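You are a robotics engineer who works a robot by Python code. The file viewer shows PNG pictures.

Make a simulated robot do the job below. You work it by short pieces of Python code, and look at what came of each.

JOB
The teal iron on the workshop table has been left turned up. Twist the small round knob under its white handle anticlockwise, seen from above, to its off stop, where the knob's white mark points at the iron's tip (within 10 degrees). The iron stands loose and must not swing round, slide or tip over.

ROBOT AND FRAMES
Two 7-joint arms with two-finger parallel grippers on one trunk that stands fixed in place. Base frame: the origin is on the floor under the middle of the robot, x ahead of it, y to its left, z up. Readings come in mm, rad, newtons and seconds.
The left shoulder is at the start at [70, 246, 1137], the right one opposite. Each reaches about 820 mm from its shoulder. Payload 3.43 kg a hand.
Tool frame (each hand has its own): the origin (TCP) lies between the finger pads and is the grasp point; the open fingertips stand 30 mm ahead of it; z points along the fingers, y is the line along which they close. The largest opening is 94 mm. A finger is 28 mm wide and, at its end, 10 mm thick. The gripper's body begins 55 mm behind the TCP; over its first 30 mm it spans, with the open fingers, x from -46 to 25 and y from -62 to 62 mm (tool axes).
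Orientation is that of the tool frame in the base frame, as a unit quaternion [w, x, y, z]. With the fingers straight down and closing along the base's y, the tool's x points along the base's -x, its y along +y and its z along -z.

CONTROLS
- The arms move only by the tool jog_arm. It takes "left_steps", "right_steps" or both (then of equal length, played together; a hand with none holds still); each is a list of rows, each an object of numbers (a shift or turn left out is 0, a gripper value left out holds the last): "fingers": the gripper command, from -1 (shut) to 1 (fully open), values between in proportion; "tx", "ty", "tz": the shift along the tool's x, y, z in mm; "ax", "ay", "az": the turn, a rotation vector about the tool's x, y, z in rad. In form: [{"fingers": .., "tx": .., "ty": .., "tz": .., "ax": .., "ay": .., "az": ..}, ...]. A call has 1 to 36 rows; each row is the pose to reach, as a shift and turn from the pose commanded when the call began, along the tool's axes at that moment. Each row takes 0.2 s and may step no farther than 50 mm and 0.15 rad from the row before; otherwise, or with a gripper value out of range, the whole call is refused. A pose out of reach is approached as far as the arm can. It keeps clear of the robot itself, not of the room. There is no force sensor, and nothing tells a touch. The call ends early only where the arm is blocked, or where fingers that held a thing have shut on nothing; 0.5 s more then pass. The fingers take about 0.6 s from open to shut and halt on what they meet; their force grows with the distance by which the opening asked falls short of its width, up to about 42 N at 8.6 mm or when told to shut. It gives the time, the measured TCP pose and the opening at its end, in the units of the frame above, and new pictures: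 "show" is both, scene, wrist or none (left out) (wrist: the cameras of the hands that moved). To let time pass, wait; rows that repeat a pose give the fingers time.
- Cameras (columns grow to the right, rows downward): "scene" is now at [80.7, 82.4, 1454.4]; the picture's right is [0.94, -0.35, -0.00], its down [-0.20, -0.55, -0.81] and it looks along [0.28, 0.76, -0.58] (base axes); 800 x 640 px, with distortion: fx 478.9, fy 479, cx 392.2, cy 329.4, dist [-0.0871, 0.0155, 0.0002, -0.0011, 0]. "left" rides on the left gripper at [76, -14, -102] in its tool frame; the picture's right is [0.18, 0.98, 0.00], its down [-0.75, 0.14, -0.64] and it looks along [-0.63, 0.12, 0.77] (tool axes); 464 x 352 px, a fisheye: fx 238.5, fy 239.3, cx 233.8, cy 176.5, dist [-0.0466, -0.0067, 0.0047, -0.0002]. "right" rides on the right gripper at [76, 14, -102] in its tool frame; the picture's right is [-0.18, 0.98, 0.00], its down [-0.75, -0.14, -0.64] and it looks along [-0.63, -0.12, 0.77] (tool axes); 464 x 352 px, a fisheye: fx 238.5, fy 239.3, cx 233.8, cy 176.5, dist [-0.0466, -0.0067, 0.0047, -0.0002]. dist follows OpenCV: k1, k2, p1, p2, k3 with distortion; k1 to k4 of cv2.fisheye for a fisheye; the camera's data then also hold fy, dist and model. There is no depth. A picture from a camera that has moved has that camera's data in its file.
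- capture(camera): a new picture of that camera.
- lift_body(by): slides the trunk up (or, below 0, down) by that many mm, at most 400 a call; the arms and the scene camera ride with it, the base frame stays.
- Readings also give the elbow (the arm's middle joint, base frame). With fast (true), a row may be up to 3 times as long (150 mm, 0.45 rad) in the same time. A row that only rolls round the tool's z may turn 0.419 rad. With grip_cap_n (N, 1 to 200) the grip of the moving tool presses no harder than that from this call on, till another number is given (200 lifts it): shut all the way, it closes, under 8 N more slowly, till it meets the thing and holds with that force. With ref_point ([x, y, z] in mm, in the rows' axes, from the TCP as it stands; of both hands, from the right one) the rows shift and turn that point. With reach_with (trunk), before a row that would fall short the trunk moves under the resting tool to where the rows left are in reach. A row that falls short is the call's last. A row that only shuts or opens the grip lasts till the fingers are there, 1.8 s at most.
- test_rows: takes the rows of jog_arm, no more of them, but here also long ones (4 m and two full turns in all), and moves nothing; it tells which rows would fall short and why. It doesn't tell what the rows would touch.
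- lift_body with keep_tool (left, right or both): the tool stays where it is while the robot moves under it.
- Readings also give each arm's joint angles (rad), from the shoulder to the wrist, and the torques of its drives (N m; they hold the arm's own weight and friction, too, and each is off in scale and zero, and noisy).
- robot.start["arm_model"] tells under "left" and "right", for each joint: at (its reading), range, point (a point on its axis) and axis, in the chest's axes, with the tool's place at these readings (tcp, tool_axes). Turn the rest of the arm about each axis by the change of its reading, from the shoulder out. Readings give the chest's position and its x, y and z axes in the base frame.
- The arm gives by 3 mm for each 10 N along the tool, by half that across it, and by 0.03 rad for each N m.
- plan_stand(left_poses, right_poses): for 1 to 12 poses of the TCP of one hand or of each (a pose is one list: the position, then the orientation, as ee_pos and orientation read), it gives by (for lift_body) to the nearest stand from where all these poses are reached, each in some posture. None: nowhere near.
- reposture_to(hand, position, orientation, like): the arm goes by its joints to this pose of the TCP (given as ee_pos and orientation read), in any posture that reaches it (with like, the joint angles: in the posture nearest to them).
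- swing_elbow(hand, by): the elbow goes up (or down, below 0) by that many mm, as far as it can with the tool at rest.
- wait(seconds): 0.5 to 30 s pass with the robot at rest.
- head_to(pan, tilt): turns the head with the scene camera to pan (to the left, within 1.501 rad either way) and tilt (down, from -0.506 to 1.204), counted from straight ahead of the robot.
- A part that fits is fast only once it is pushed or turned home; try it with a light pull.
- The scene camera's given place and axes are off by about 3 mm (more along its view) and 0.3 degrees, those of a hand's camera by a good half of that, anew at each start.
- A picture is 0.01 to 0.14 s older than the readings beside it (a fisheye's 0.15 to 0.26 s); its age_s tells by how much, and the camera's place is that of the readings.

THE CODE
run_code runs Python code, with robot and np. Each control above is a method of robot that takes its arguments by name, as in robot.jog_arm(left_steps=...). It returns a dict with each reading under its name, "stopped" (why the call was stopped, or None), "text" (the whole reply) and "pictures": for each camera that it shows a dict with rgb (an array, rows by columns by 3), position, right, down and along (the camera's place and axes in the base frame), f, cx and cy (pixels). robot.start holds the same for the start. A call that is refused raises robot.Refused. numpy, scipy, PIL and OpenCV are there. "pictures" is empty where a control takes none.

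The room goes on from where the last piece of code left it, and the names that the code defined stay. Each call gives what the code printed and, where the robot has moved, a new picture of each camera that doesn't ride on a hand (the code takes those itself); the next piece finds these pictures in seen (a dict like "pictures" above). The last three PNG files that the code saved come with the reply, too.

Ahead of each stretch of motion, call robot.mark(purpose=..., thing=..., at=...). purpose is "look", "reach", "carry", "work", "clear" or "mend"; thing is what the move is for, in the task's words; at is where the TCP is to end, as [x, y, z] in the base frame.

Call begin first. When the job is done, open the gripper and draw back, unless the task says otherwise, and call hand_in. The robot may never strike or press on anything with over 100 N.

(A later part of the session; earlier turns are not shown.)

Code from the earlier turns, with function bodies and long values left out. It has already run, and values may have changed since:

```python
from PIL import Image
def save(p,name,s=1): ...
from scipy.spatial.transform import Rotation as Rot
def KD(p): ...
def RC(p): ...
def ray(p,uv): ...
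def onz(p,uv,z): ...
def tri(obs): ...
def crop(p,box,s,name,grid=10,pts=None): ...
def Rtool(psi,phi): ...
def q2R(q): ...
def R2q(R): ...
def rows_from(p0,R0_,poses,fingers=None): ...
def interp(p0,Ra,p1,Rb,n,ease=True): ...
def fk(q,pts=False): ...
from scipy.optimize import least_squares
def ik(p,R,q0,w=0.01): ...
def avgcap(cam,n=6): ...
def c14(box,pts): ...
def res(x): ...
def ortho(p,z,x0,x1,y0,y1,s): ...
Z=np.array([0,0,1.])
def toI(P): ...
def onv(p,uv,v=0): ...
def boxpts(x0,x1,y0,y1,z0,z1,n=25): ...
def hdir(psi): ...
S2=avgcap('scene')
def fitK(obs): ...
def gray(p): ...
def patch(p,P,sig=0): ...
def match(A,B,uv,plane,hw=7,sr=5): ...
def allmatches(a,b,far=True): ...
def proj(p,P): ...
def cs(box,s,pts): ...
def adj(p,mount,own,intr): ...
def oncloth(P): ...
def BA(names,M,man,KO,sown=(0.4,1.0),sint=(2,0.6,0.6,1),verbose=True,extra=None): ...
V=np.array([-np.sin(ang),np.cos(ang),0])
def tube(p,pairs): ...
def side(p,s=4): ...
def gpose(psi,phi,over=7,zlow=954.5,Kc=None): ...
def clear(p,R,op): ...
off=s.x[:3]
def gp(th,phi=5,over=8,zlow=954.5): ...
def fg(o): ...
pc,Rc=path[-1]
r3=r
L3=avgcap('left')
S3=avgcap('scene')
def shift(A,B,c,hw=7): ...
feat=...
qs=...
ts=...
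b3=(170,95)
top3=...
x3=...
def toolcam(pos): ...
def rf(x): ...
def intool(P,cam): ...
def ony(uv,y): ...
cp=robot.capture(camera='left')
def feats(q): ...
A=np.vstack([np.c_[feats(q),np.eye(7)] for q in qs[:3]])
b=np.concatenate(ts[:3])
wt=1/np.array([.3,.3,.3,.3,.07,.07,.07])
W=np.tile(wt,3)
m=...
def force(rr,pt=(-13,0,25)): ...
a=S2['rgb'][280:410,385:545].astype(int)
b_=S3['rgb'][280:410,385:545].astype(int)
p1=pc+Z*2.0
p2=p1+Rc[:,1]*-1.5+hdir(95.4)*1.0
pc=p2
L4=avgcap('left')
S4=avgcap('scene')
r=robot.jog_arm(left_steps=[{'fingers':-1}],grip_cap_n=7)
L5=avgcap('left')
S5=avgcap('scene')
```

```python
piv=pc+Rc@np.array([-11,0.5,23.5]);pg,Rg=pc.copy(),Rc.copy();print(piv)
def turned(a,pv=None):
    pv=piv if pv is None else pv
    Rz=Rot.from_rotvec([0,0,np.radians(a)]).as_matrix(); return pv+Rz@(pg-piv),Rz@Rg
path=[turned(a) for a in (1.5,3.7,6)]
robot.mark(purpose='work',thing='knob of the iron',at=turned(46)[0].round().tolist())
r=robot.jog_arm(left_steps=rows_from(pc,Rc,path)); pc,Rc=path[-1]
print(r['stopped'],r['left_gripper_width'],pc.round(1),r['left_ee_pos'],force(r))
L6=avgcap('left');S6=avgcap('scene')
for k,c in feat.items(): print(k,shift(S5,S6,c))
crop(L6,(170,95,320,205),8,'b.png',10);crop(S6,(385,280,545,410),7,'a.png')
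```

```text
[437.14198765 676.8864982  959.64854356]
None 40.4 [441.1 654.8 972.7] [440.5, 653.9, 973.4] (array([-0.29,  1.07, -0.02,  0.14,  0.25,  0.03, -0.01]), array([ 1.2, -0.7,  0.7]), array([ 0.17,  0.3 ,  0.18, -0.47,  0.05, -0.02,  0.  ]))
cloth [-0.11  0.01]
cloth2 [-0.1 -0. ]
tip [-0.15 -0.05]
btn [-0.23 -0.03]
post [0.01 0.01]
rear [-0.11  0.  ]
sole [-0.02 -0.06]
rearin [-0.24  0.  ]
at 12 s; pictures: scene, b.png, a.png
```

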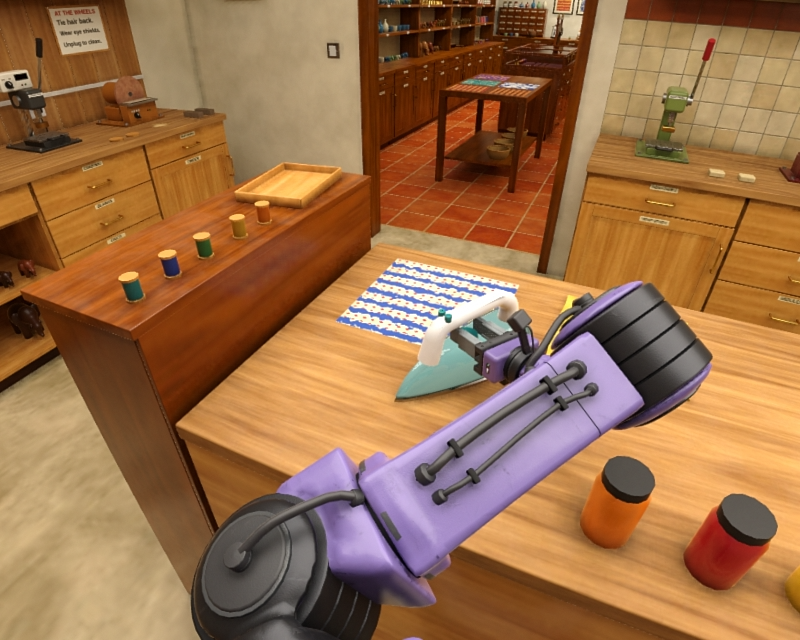

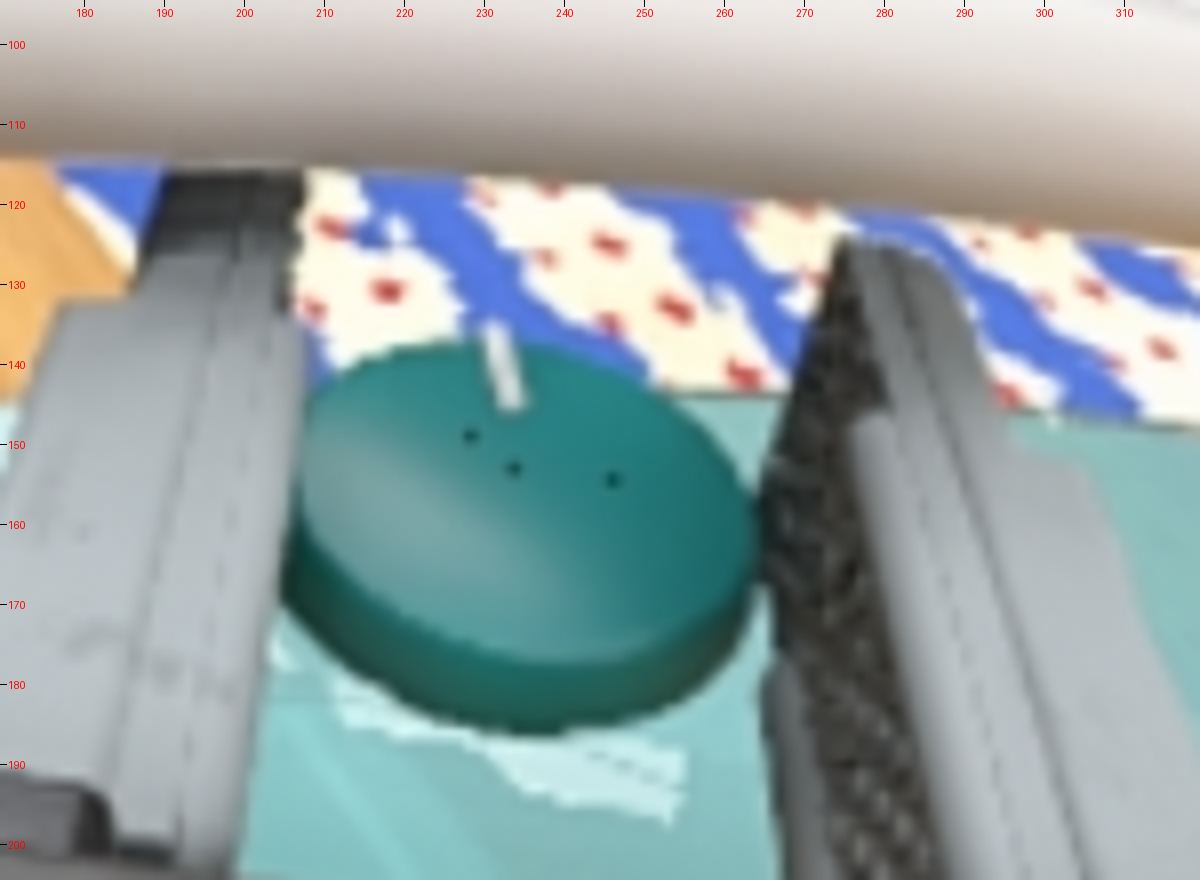

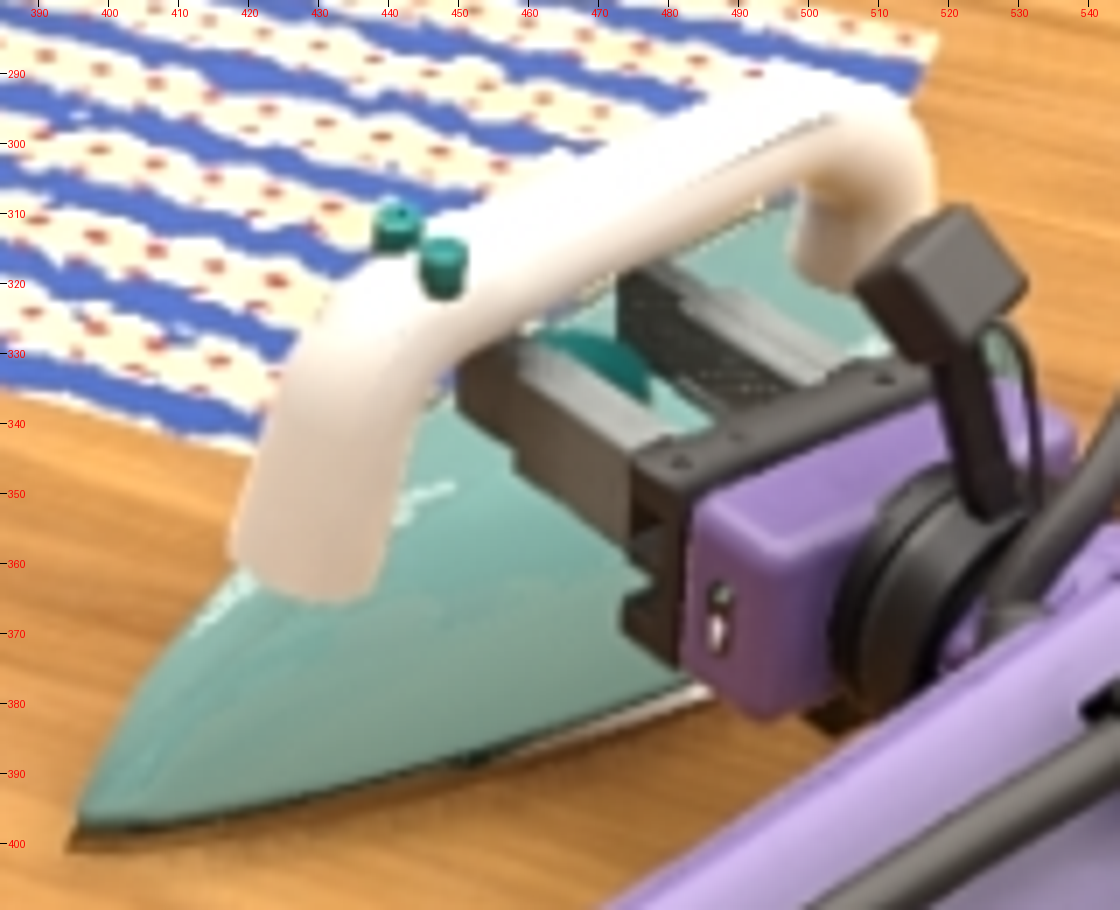

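```python
piv=np.array([437.6,675.2,960]);pg,Rg=pc.copy(),Rc.copy()
def prof(total,n):
    v=np.minimum(np.minimum(np.arange(1,n+1),np.arange(n,0,-1)),3.);return total*np.cumsum(v)/v.sum()
path=[turned(a) for a in prof(40,17)]
robot.mark(purpose='work',thing='knob of the iron',at=path[-1][0].round().tolist())
r=robot.jog_arm(left_steps=rows_from(pc,Rc,path)); pc,Rc=path[-1]
print(r['stopped'],r['left_gripper_width'],pc.round(1),r['left_ee_pos'],force(r),r['left_joint angles'],r['chest position'])
L7=avgcap('left');S7=avgcap('scene')
for k,c in feat.items(): print(k,shift(S6,S7,c))
save(L7,'l.png',2);crop(L7,(170,95,320,205),8,'b.png',10);crop(S7,(385,280,545,410),7,'a.png')
```

```text
None 40.2 [453.4 661.8 972.7] [452.6, 661.0, 973.8] (array([ 0.07,  0.52,  0.74, -0.21,  0.39,  0.25,  0.08]), array([0.2, 0. , 1.5]), array([ 0.67,  0.5 ,  0.38, -0.55,  0.09, -0.01,  0.08])) [1.485, 0.424, -0.44, 0.335, -0.019, -2.299, -0.325] [1.1, 0.8, 1137.5]
cloth [ 0.15 -0.04]
cloth2 [ 0.12 -0.  ]
tip [0.16 0.02]
btn [0.28 0.01]
post [0.01 0.01]
rear [ 0.16 -0.16]
sole [ 0.02 -0.01]
rearin [0.01 0.01]
at 16 s; pictures: scene, l.png, b.png, a.png
```

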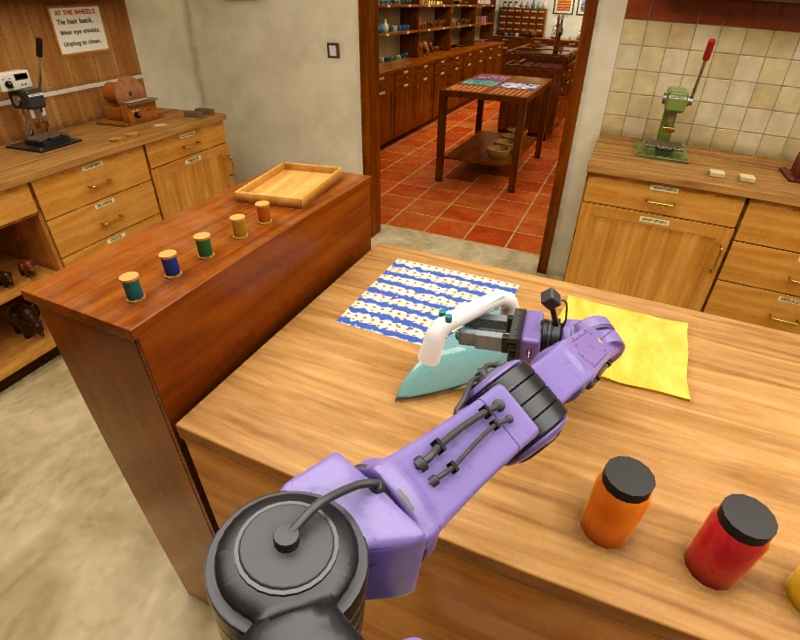

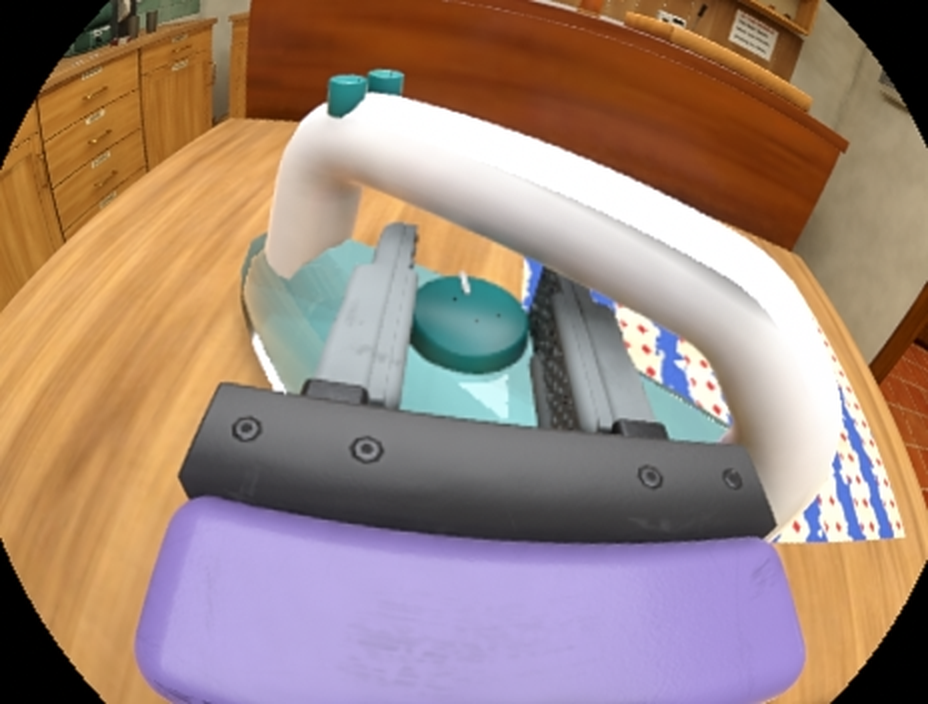

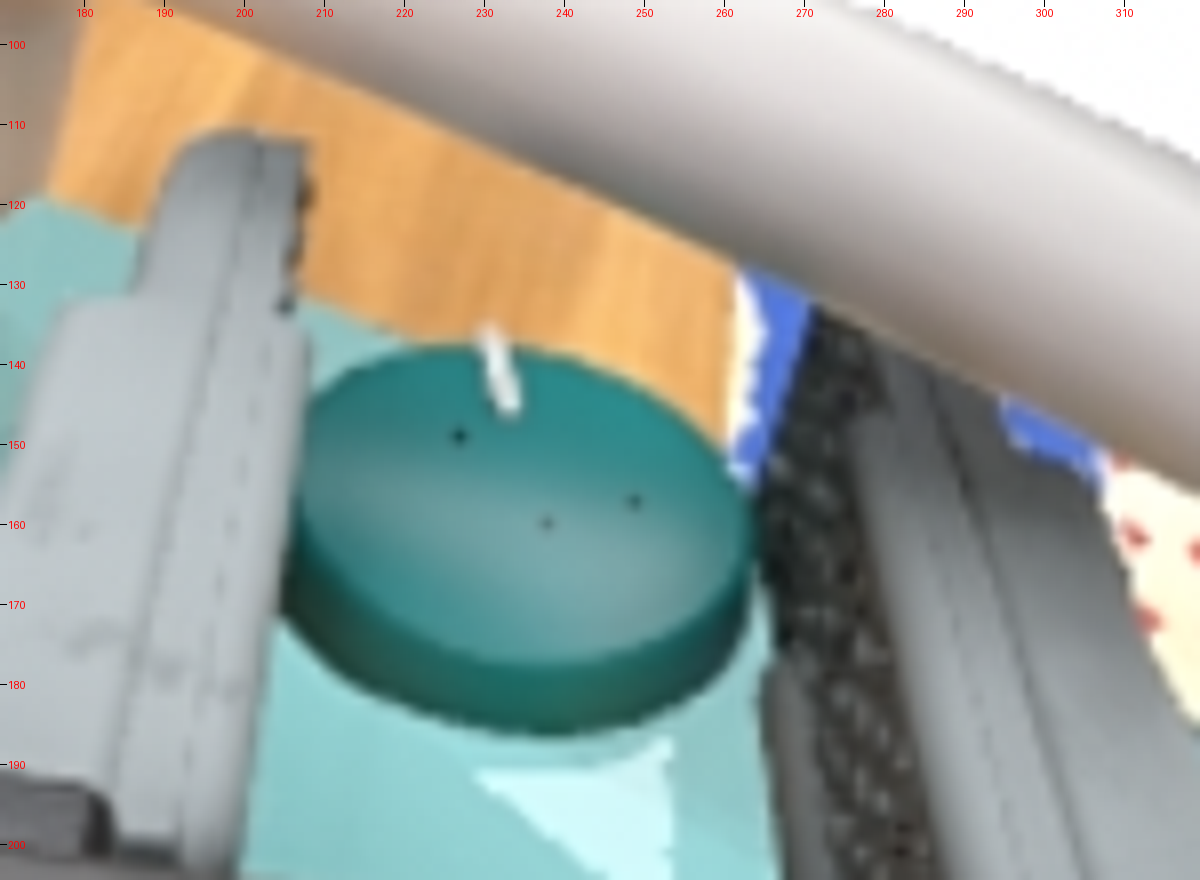

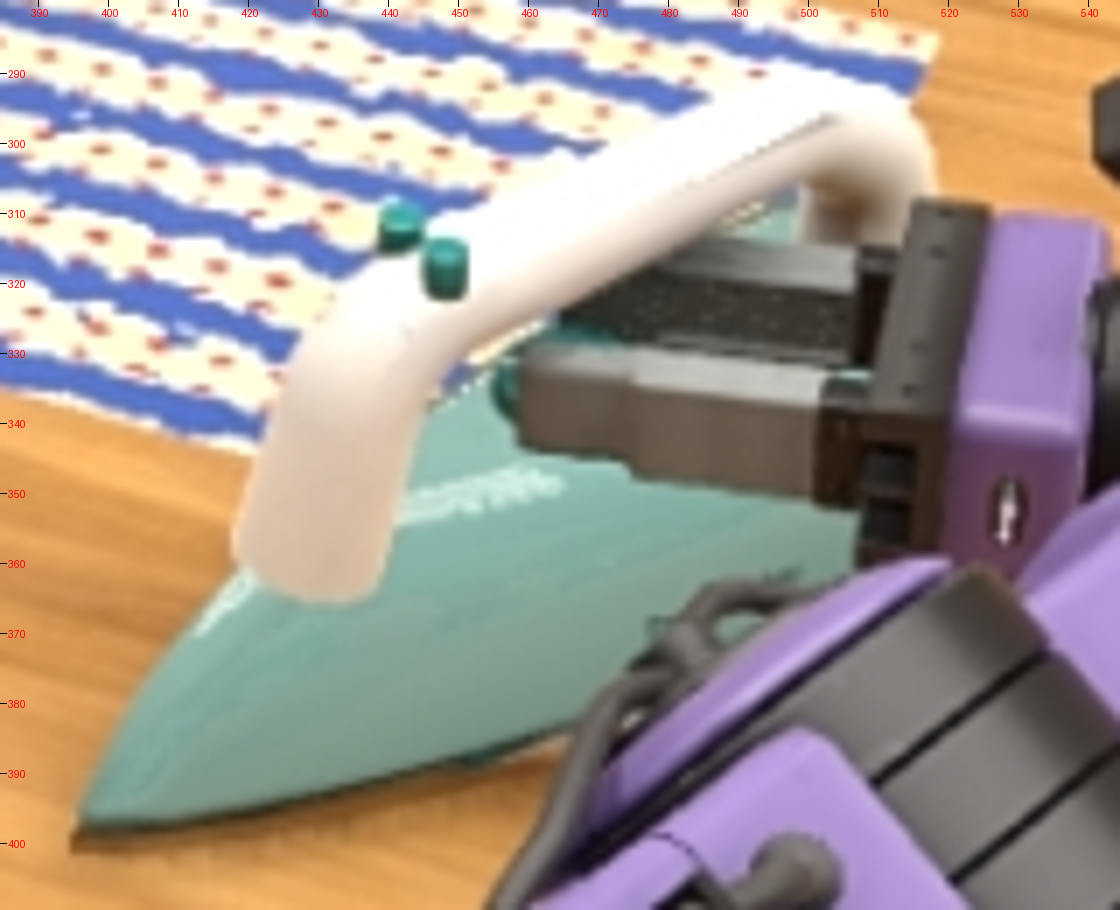

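```python
pg,Rg=pc.copy(),Rc.copy()
aa=prof(-48.5,16)
path=[(pc,Rc)]+[turned(a,piv+Z*0.6*min(1,(i+1)/2,(15-i)/3)) for i,a in enumerate(aa)]
rows=rows_from(pc,Rc,path); rows[0]={'fingers':fg(49)}
robot.mark(purpose='reach',thing='knob of the iron',at=path[-1][0].round().tolist())
r=robot.jog_arm(left_steps=rows); pc,Rc=path[-1]
print(r['stopped'],r['left_gripper_width'],pc.round(1),r['left_ee_pos'],force(r),r['left_joint angles'],r['chest position'])
L8=avgcap('left');S8=avgcap('scene')
for k,c in feat.items(): print(k,shift(S5,S8,c))
crop(L8,(170,95,320,205),8,'b.png',10);crop(S8,(385,280,545,410),7,'a.png');crop(L8,(40,30,400,250),4,'c.png')
```

```text
None 49.0 [438.  654.5 972.7] [438.2, 653.4, 974.6] (array([ 0.26, -0.11, -0.13,  0.18, -0.01,  0.09,  0.05]), array([-0.1, -0.1,  0.2]), array([ 0.32, -0.13, -0.2 ,  0.21,  0.  ,  0.05,  0.05])) [1.979, -0.037, -0.677, 1.686, -1.262, -0.967, -0.091] [0.4, 0.1, 1137.2]
cloth [ 0.   -0.27]
cloth2 [-0.01 -0.4 ]
tip [ 0.01 -0.41]
btn [ 0.  -0.5]
post [0.01 0.01]
rear [ 0.03 -0.2 ]
sole [-0.02 -0.24]
rearin [ 0.03 -0.06]
at 20 s; pictures: scene, b.png, a.png, c.png
```

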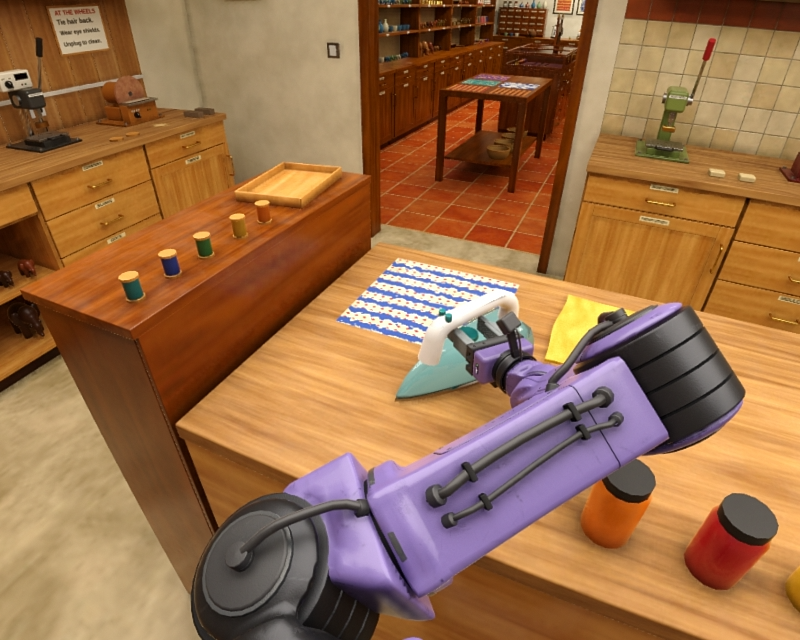

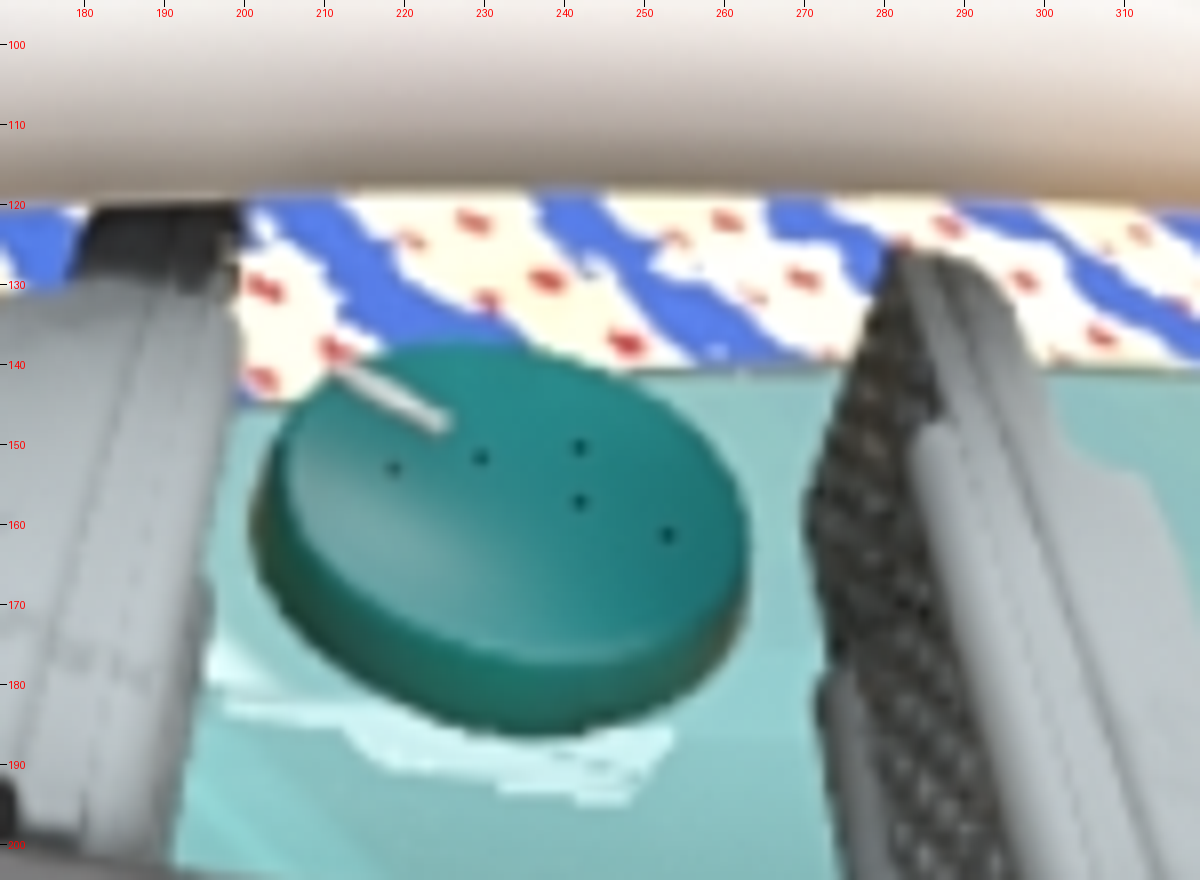

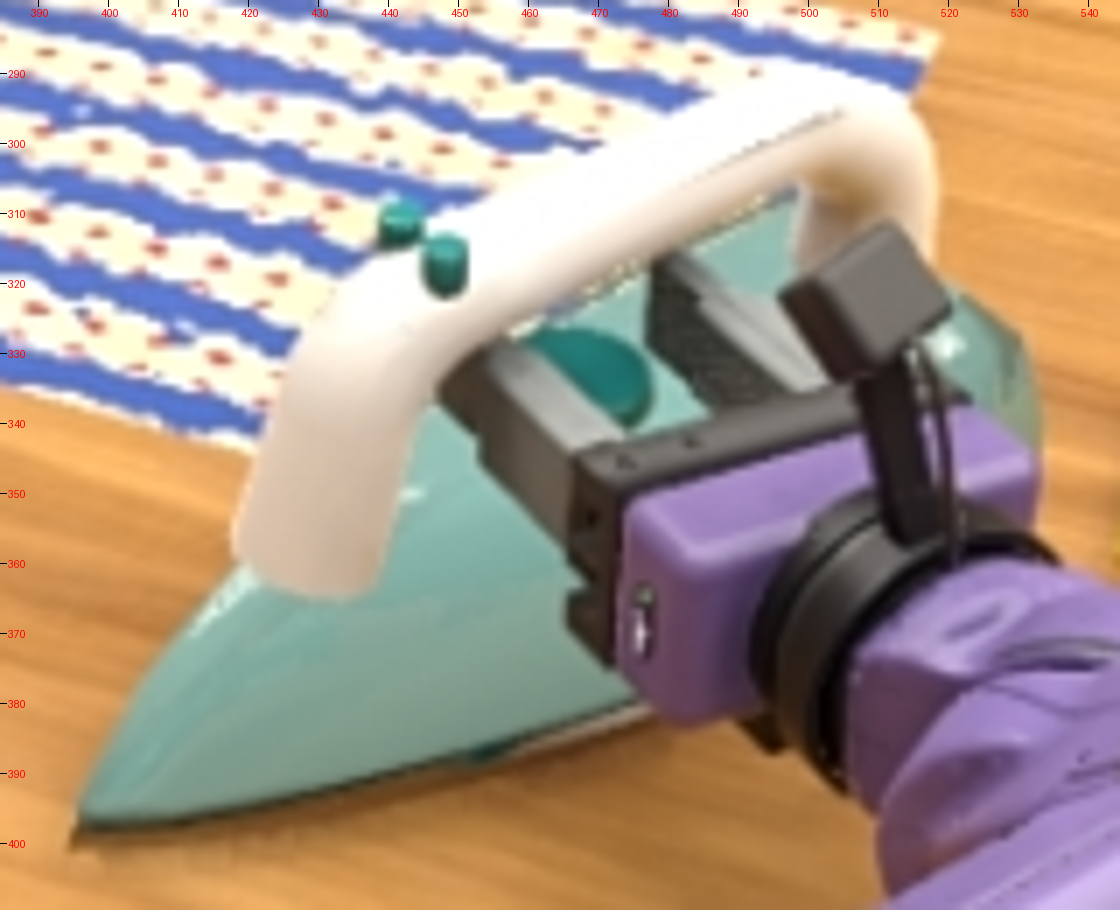

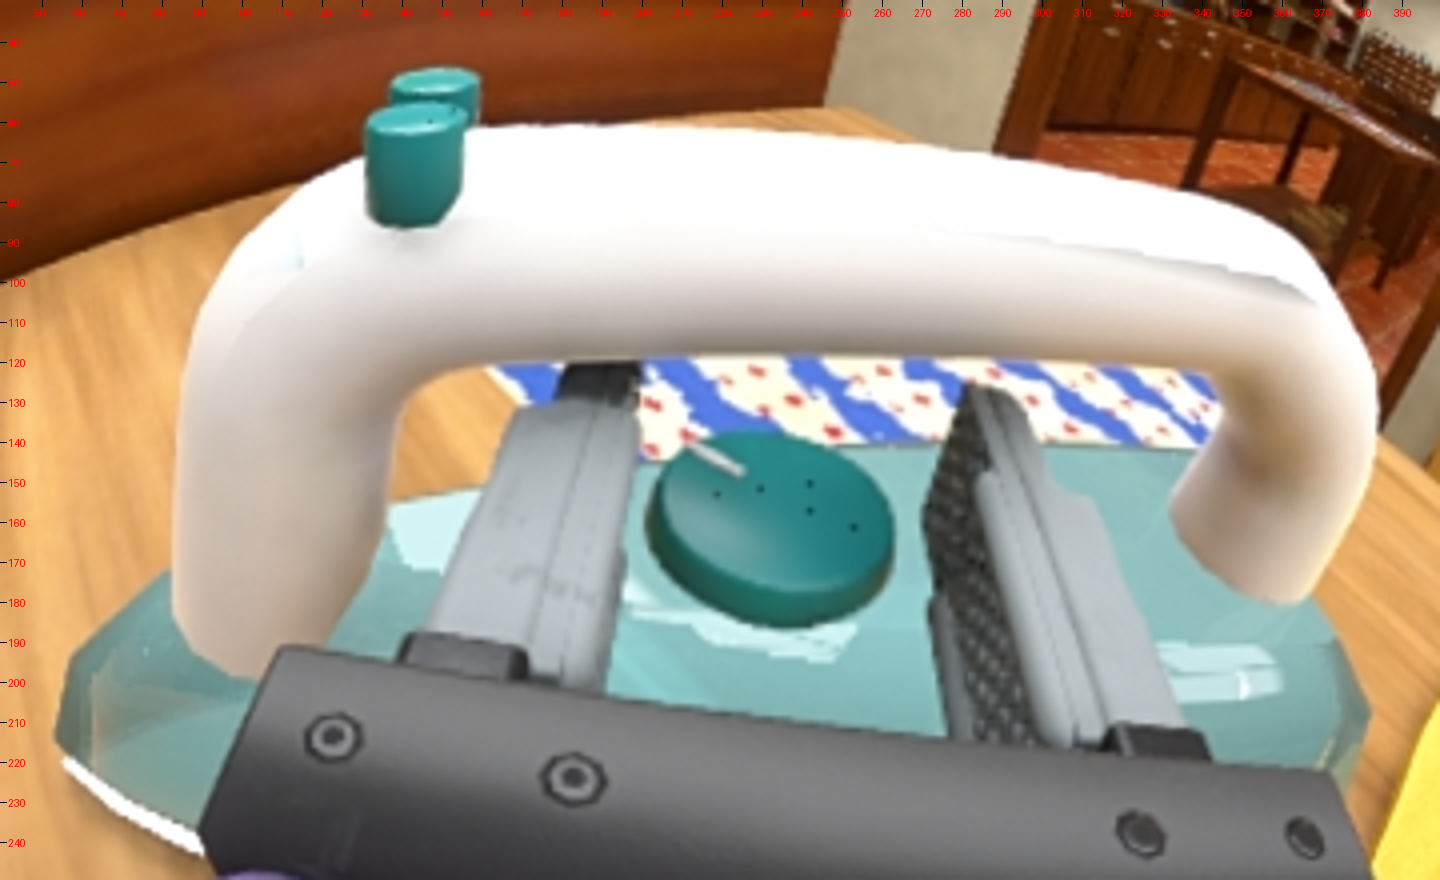

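```python
def cor(p): return adj(p,x3[:6],np.zeros(6),x3[12:16])
def markang(p,top,mk,z=962.4):
    c=cor(p);P=onz(c,top,z)
    s=least_squares(lambda x:np.hypot(P[:,0]-x[0],P[:,1]-x[1])-x[2],[438,673,19.4]);cx,cy,_=s.x
    for dz in (0.5,1.5):
        m_=onz(c,mk,z+dz);d=m_[-1]-m_[0]
        print(s.x.round(1),'from centre',(np.degrees(np.arctan2(m_[:,1]-cy,m_[:,0]-cx))%360).round(1),'along',round(np.degrees(np.arctan2(d[1],d[0]))%360,1))
    return c,cx,cy
top8=cs(b3,8,[(290,425),(325,385),(400,350),(470,340),(550,348),(635,385),(705,440),(745,505),(745,570),(712,622),(650,652),(560,663),(470,645),(380,600),(315,538),(285,475)])
c,cx,cy=markang(L8,top8,cs(b3,8,[(440,425),(340,371)]))
t=onz(c,cs((40,30),4,[(60,758)])[0],888.9);print('tip',t.round(1),np.degrees(np.arctan2(t[1]-cy,t[0]-cx))%360)
c,cx,cy=markang(L3,top3,cs(b3,8,[(490,382),(474,308)]))
```

```text
[439.3 674.   19.2] from centre [144.5 148.5] along 152.0
[439.3 674.   19.2] from centre [151.9 151.9] along 152.0
tip [289.7 634.7 888.9] 194.746163198917
[438.4 675.7  19.5] from centre [106.2 105.3] along 104.5
[438.4 675.7  19.5] from centre [108.9 106.5] along 104.5
at 20 s; pictures: none, as the robot has not moved
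```

```python
pg,Rg=pc.copy(),Rc.copy()
aa=np.cumsum([0.9,1.8]+[2.7]*13+[2.2,1.7,1.3,0.9,0.6]);print(aa[-1])
path=[turned(a) for a in aa]
robot.mark(purpose='work',thing='knob of the iron',at=path[-1][0].round().tolist())
r=robot.jog_arm(left_steps=[{'fingers':-1}],grip_cap_n=7);print(r['left_gripper_width'])
assert 37<r['left_gripper_width']<42
L9=robot.capture(camera='left')['pictures']['left']
r=robot.jog_arm(left_steps=rows_from(pc,Rc,path)); pc,Rc=path[-1]
print(r['stopped'],r['left_gripper_width'],pc.round(1),r['left_ee_pos'],force(r),r['left_joint angles'],r['chest position'])
L10=avgcap('left');S10=avgcap('scene')
for k,c in feat.items(): print(k,shift(S7,S10,c))
crop(L9,(170,95,320,205),8,'c.png',10);crop(L10,(170,95,320,205),8,'b.png',10);crop(S10,(385,280,545,410),7,'a.png')
```

```text
44.50000000000001
40.8
None 40.2 [452.4 660.7 972.7] [452.5, 660.5, 973.9] (array([-0.11, -0.36,  1.32, -0.43,  0.54,  0.64,  0.11]), array([-1.9,  0.1,  3. ]), array([ 0.64,  0.46,  0.29, -0.4 ,  0.07, -0.01,  0.09])) [1.62, 0.34, -0.52, 0.613, -0.138, -2.07, -0.372] [-0.1, -0.0, 1137.3]
cloth [ 0.07 -0.36]
cloth2 [ 0.06 -0.21]
tip [ 0.15 -0.48]
btn [ 0.21 -0.42]
post [0.01 0.  ]
rear [ 0.13 -0.27]
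sole [ 0.02 -0.37]
rearin [ 0.03 -0.01]
at 26 s; pictures: scene, c.png, b.png, a.png
```

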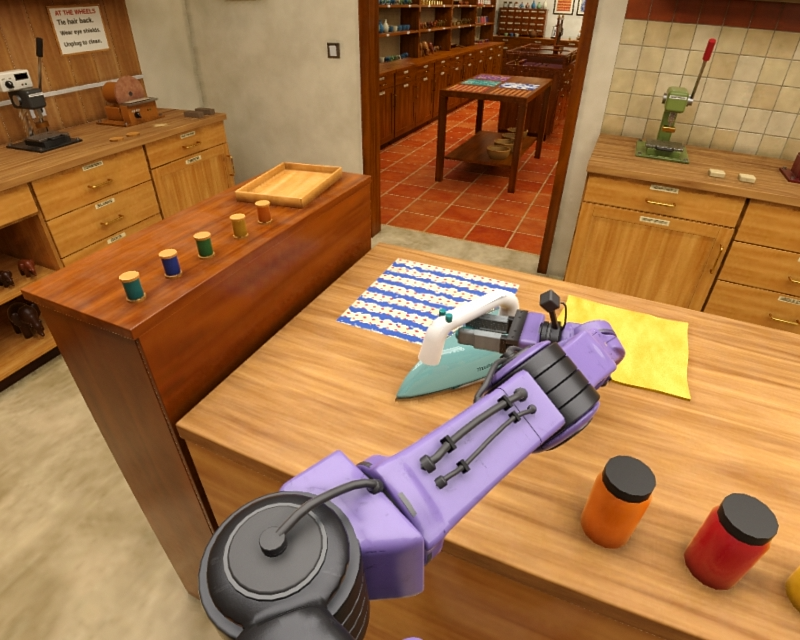

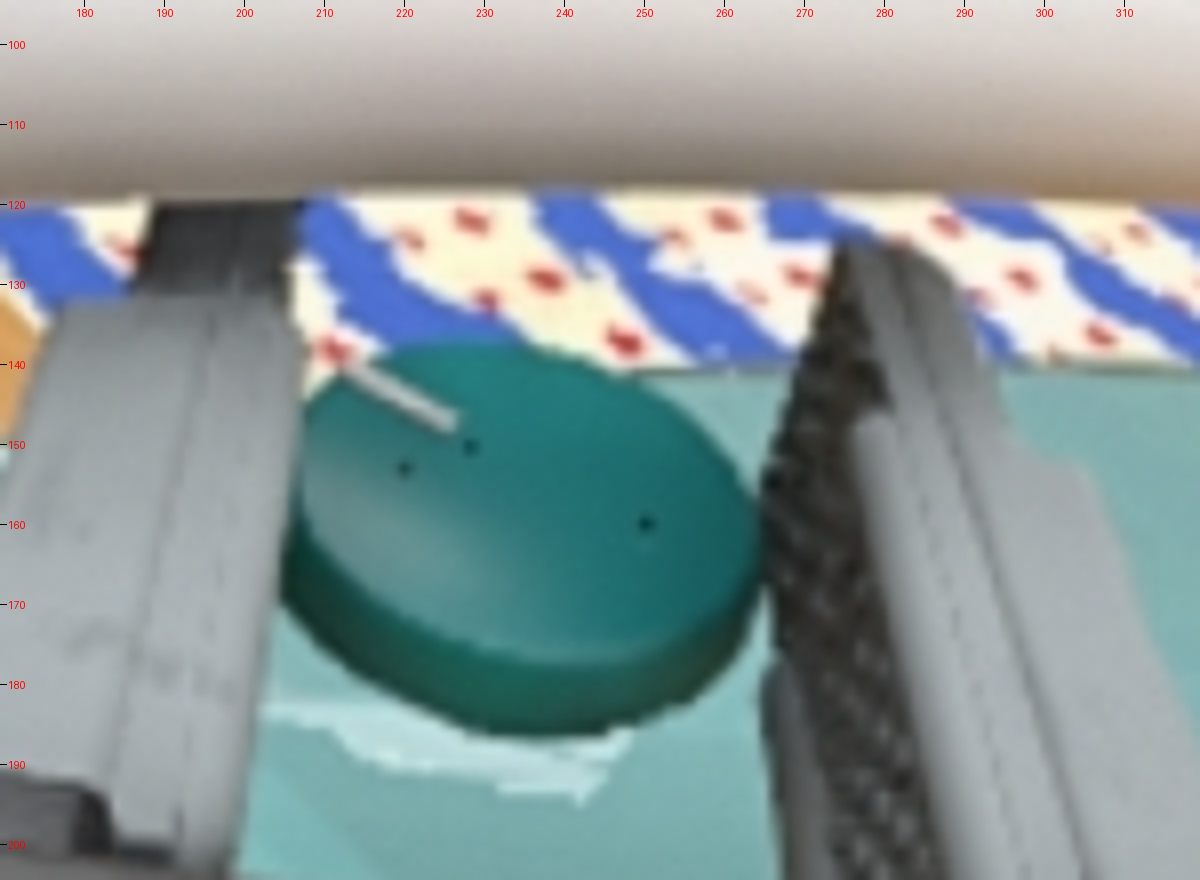

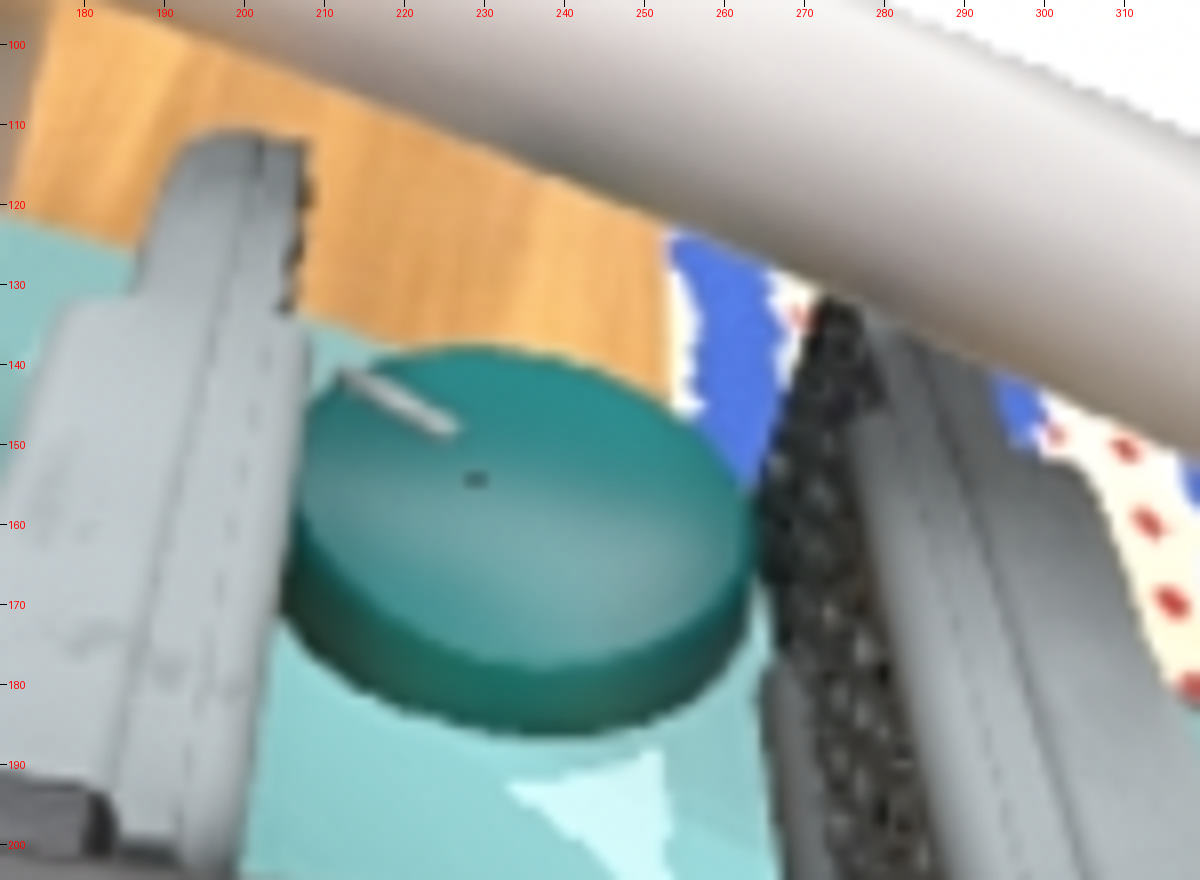

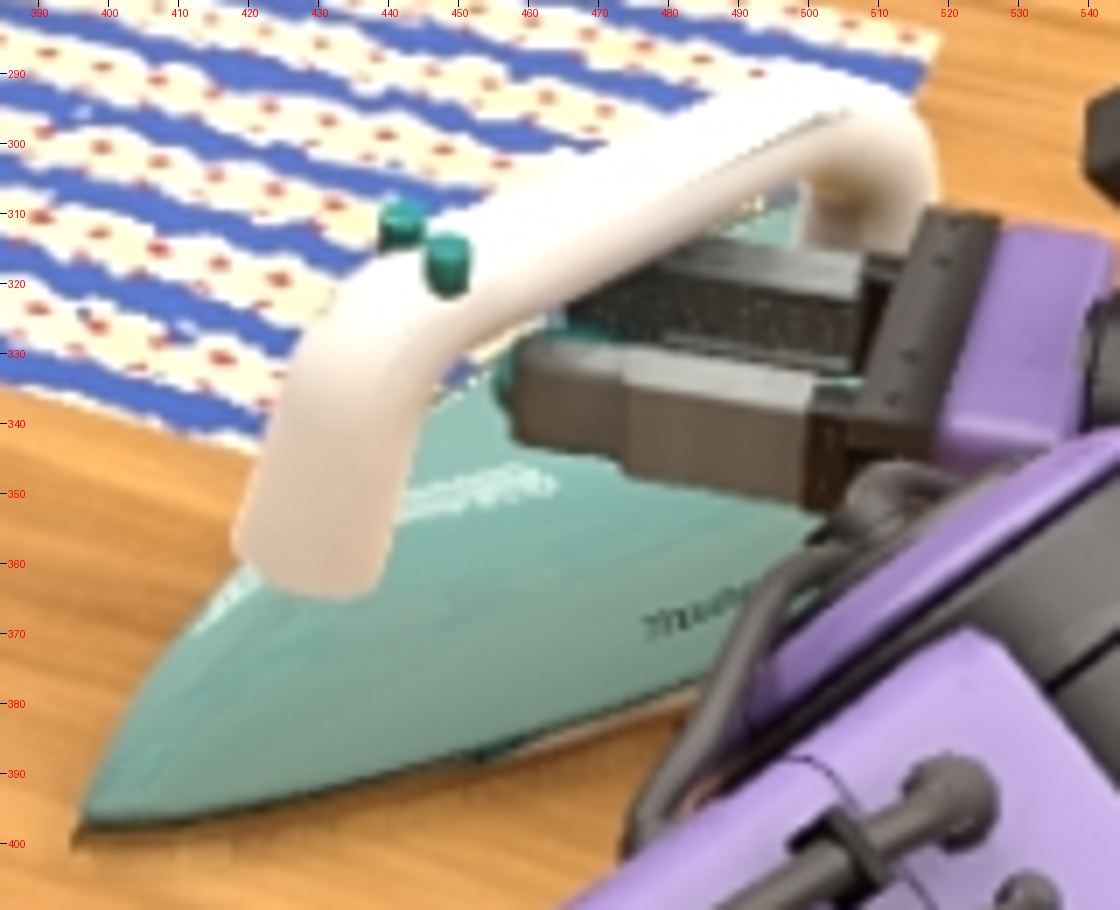

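```python
top10=cs(b3,8,[(312,405),(400,355),(470,344),(550,350),(635,384),(705,435),(750,505),(752,565),(718,618),(650,652),(560,666),(470,652),(380,608),(315,545)])
c,cx,cy=markang(L10,top10,cs(b3,8,[(450,428),(348,376)]))
pg,Rg=pc.copy(),Rc.copy();psi0=np.degrees(np.arctan2(Rc[1,2],Rc[0,2]));print(psi0)
def sm(x): x=np.clip(x,0,1); return x*x*(3-2*x)
path=[];ops=[]
for d in np.cumsum([3,6,9,11,12,12,12,12,11,10,8,6,3]):
    a=-24*d/115; p,R=turned(a); l=sm((d-38)/77)
    path.append((p-hdir(psi0+a)*d+Z*(0.8+55*l),Rtool(psi0+a,5+13*l))); ops.append(50+44*sm((d-60)/50))
q=np.array(r['left_joint angles'])
for (p,R),o in zip(path,ops):
    q,e=ik(p,R,q);P=fk(q,1)[2];seg=P[5]+np.linspace(0,1,20)[:,None]*(P[4]-P[5])
    dj=min(np.hypot(np.maximum(0,np.hypot(seg[:,0]-j[0],seg[:,1]-j[1])-34),np.maximum(0,seg[:,2]-980)).min() for j in ((474,312),(563,213)))
    print(p.round(),clear(p-Z*2-V*1.5+R@off,R,o),round(e,4),'jar',round(dj),q[3].round(2))
rows=[{'fingers':fg(50)}]+rows_from(pc,Rc,path,[min(1,fg(o)) for o in ops])
print(robot.test_rows(left_steps=rows)['text'])
```

```text
[436.5 675.3  19.3] from centre [185.4 192.4] along 198.3
[436.5 675.3  19.3] from centre [192.7 195.9] along 198.3
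137.4
[454. 659. 973.] 5.2 0.0 jar 128 0.62
[458. 654. 973.] 6.0 0.0 jar 126 0.66
[464. 647. 973.] 8.5 0.0 jar 122 0.71
[470. 637. 973.] 9.7 0.0 jar 116 0.78
[476. 627. 974.] 13.2 0.0 jar 111 0.85
[481. 615. 979.] 18.2 0.0 jar 112 0.95
[485. 604. 989.] 25.7 0.0 jar 118 1.05
[ 488.  591. 1001.] 35.6 0.0 jar 127 1.15
[ 490.  580. 1013.] 47.1 0.0 jar 135 1.24
[ 491.  569. 1022.] 59.1 0.0 jar 139 1.3
[ 491.  560. 1026.] 69.2 0.0 jar 139 1.36
[ 491.  554. 1028.] 76.7 0.0 jar 136 1.39
[ 491.  550. 1028.] 80.4 0.0 jar 134 1.41
every row is in reach
at 26 s; pictures: scene
```

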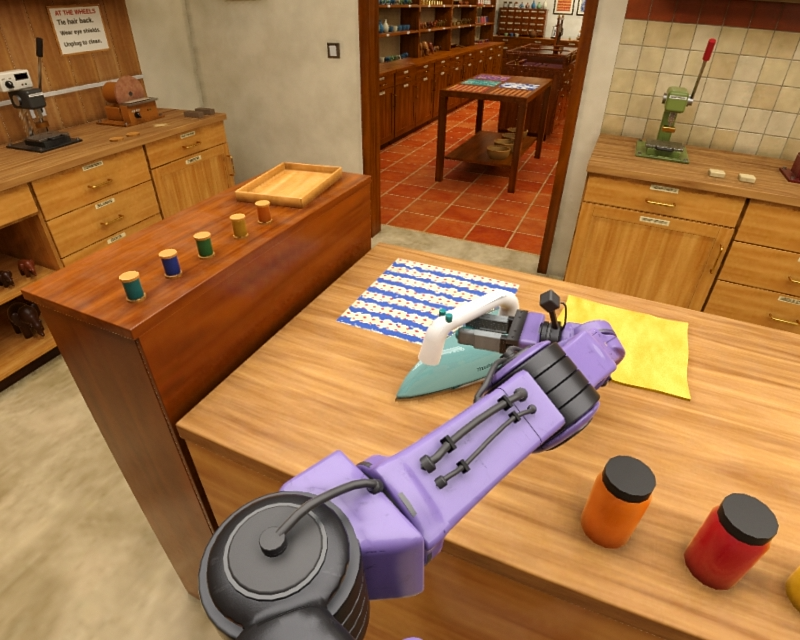

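```python
robot.mark(purpose='clear',thing='knob of the iron',at=path[-1][0].round().tolist())
r=robot.jog_arm(left_steps=rows); pc,Rc=path[-1]
print(r['stopped'],r['left_gripper_width'],r['left_ee_pos'])
L11=avgcap('left');S11=avgcap('scene')
for k,c in list(feat.items())+[('jar',(612,535)),('red',(748,519))]: print(k,shift(S2,S11,c))
save(L11,'l.png',2)
Image.fromarray(ortho(cor(L11),964,398,478,634,714,10)).save('b.png')
crop(L11,(80,20,400,220),4,'c.png')
```

```text
None 92.6 [490.7, 549.8, 1028.8]
cloth [ 0.04 -0.13]
cloth2 [ 0.  -0.1]
tip [-0.08 -0.75]
btn [-0.35 -0.55]
post [0.01 0.  ]
rear [-0.02 -0.01]
sole [-0.09 -1.44]
rearin [-0.41 -1.23]
jar [0.01 0.  ]
red [0.01 0.01]
at 29 s; pictures: scene, l.png, b.png, c.png
```

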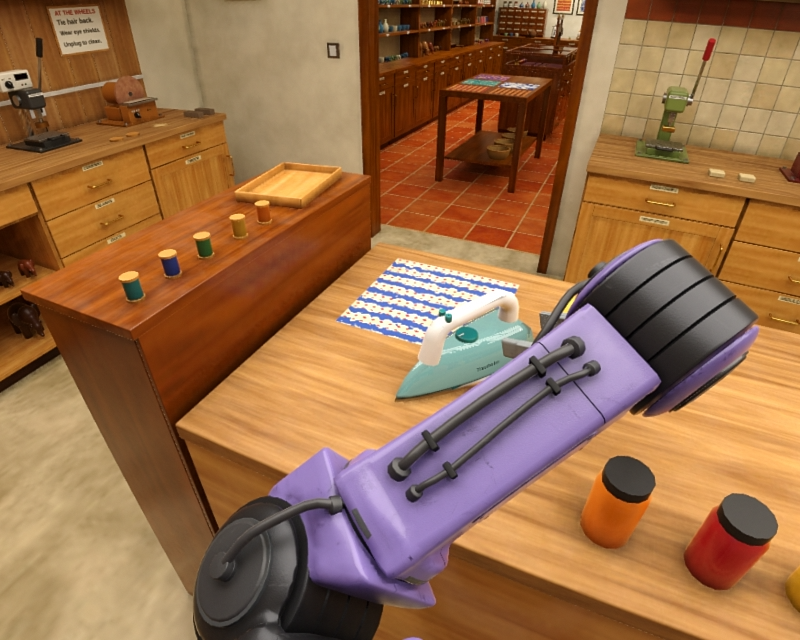

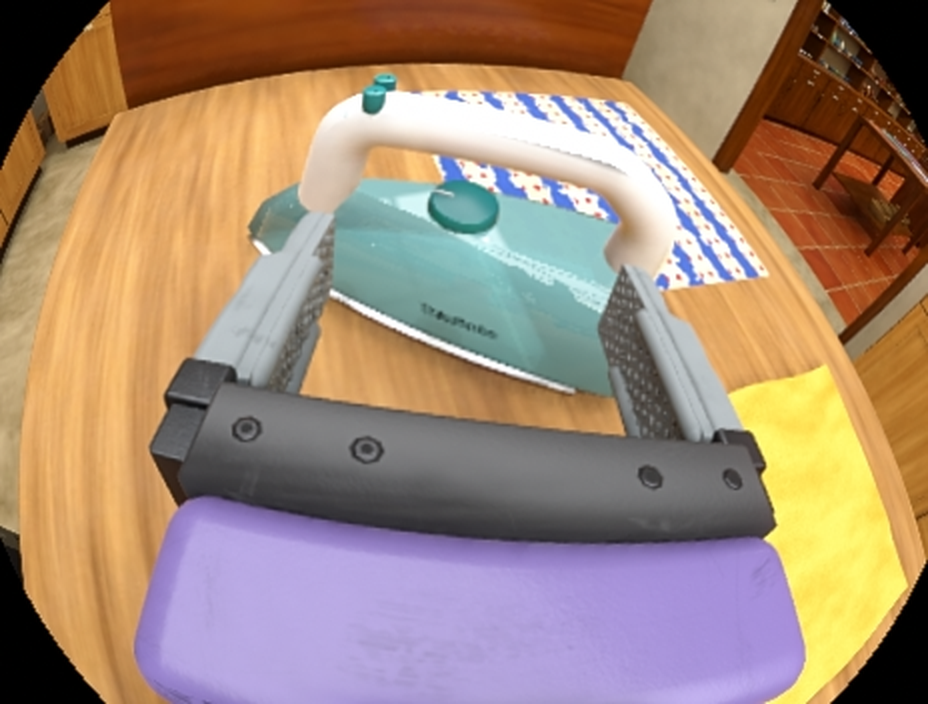

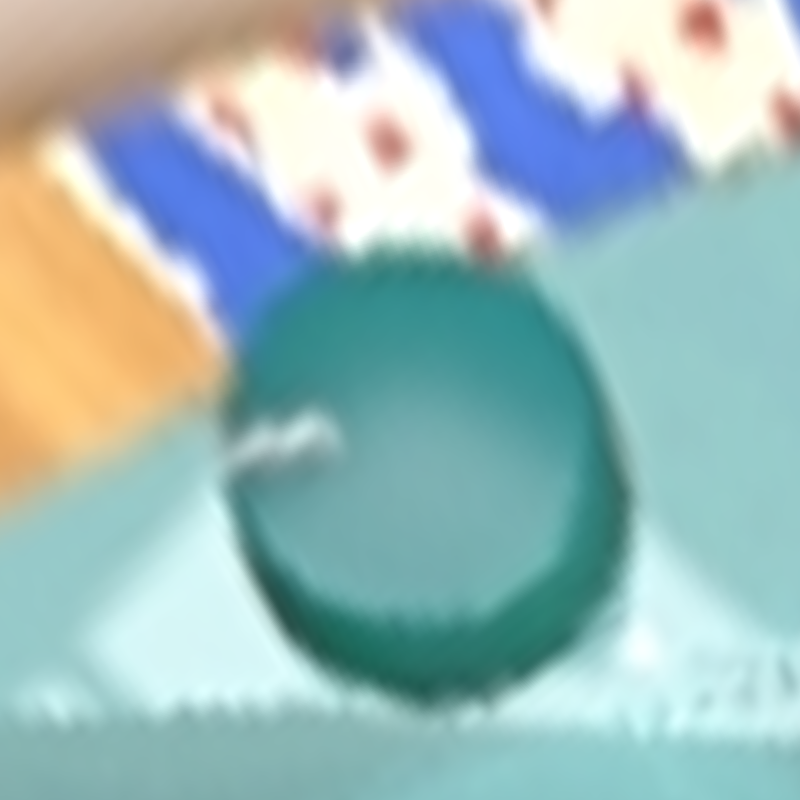

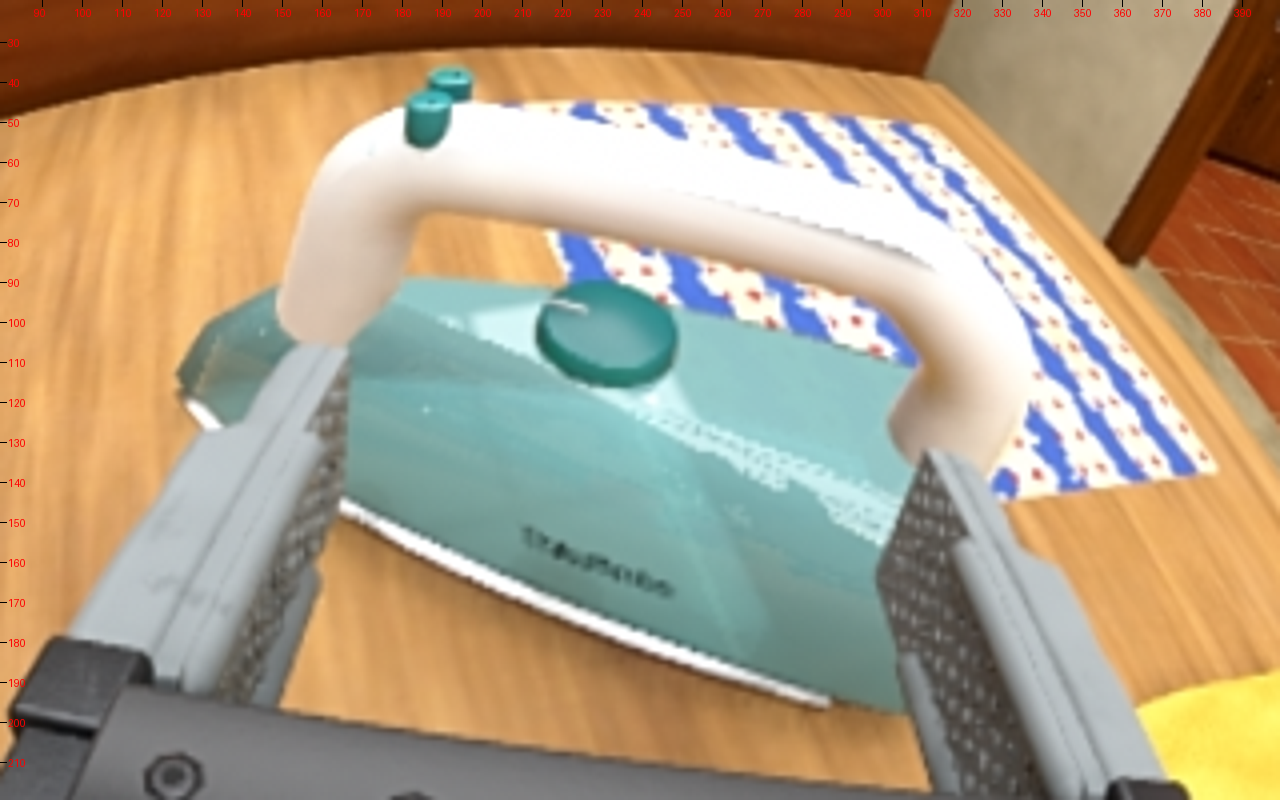

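Request:
hand_in()

```text
Handed in.
```

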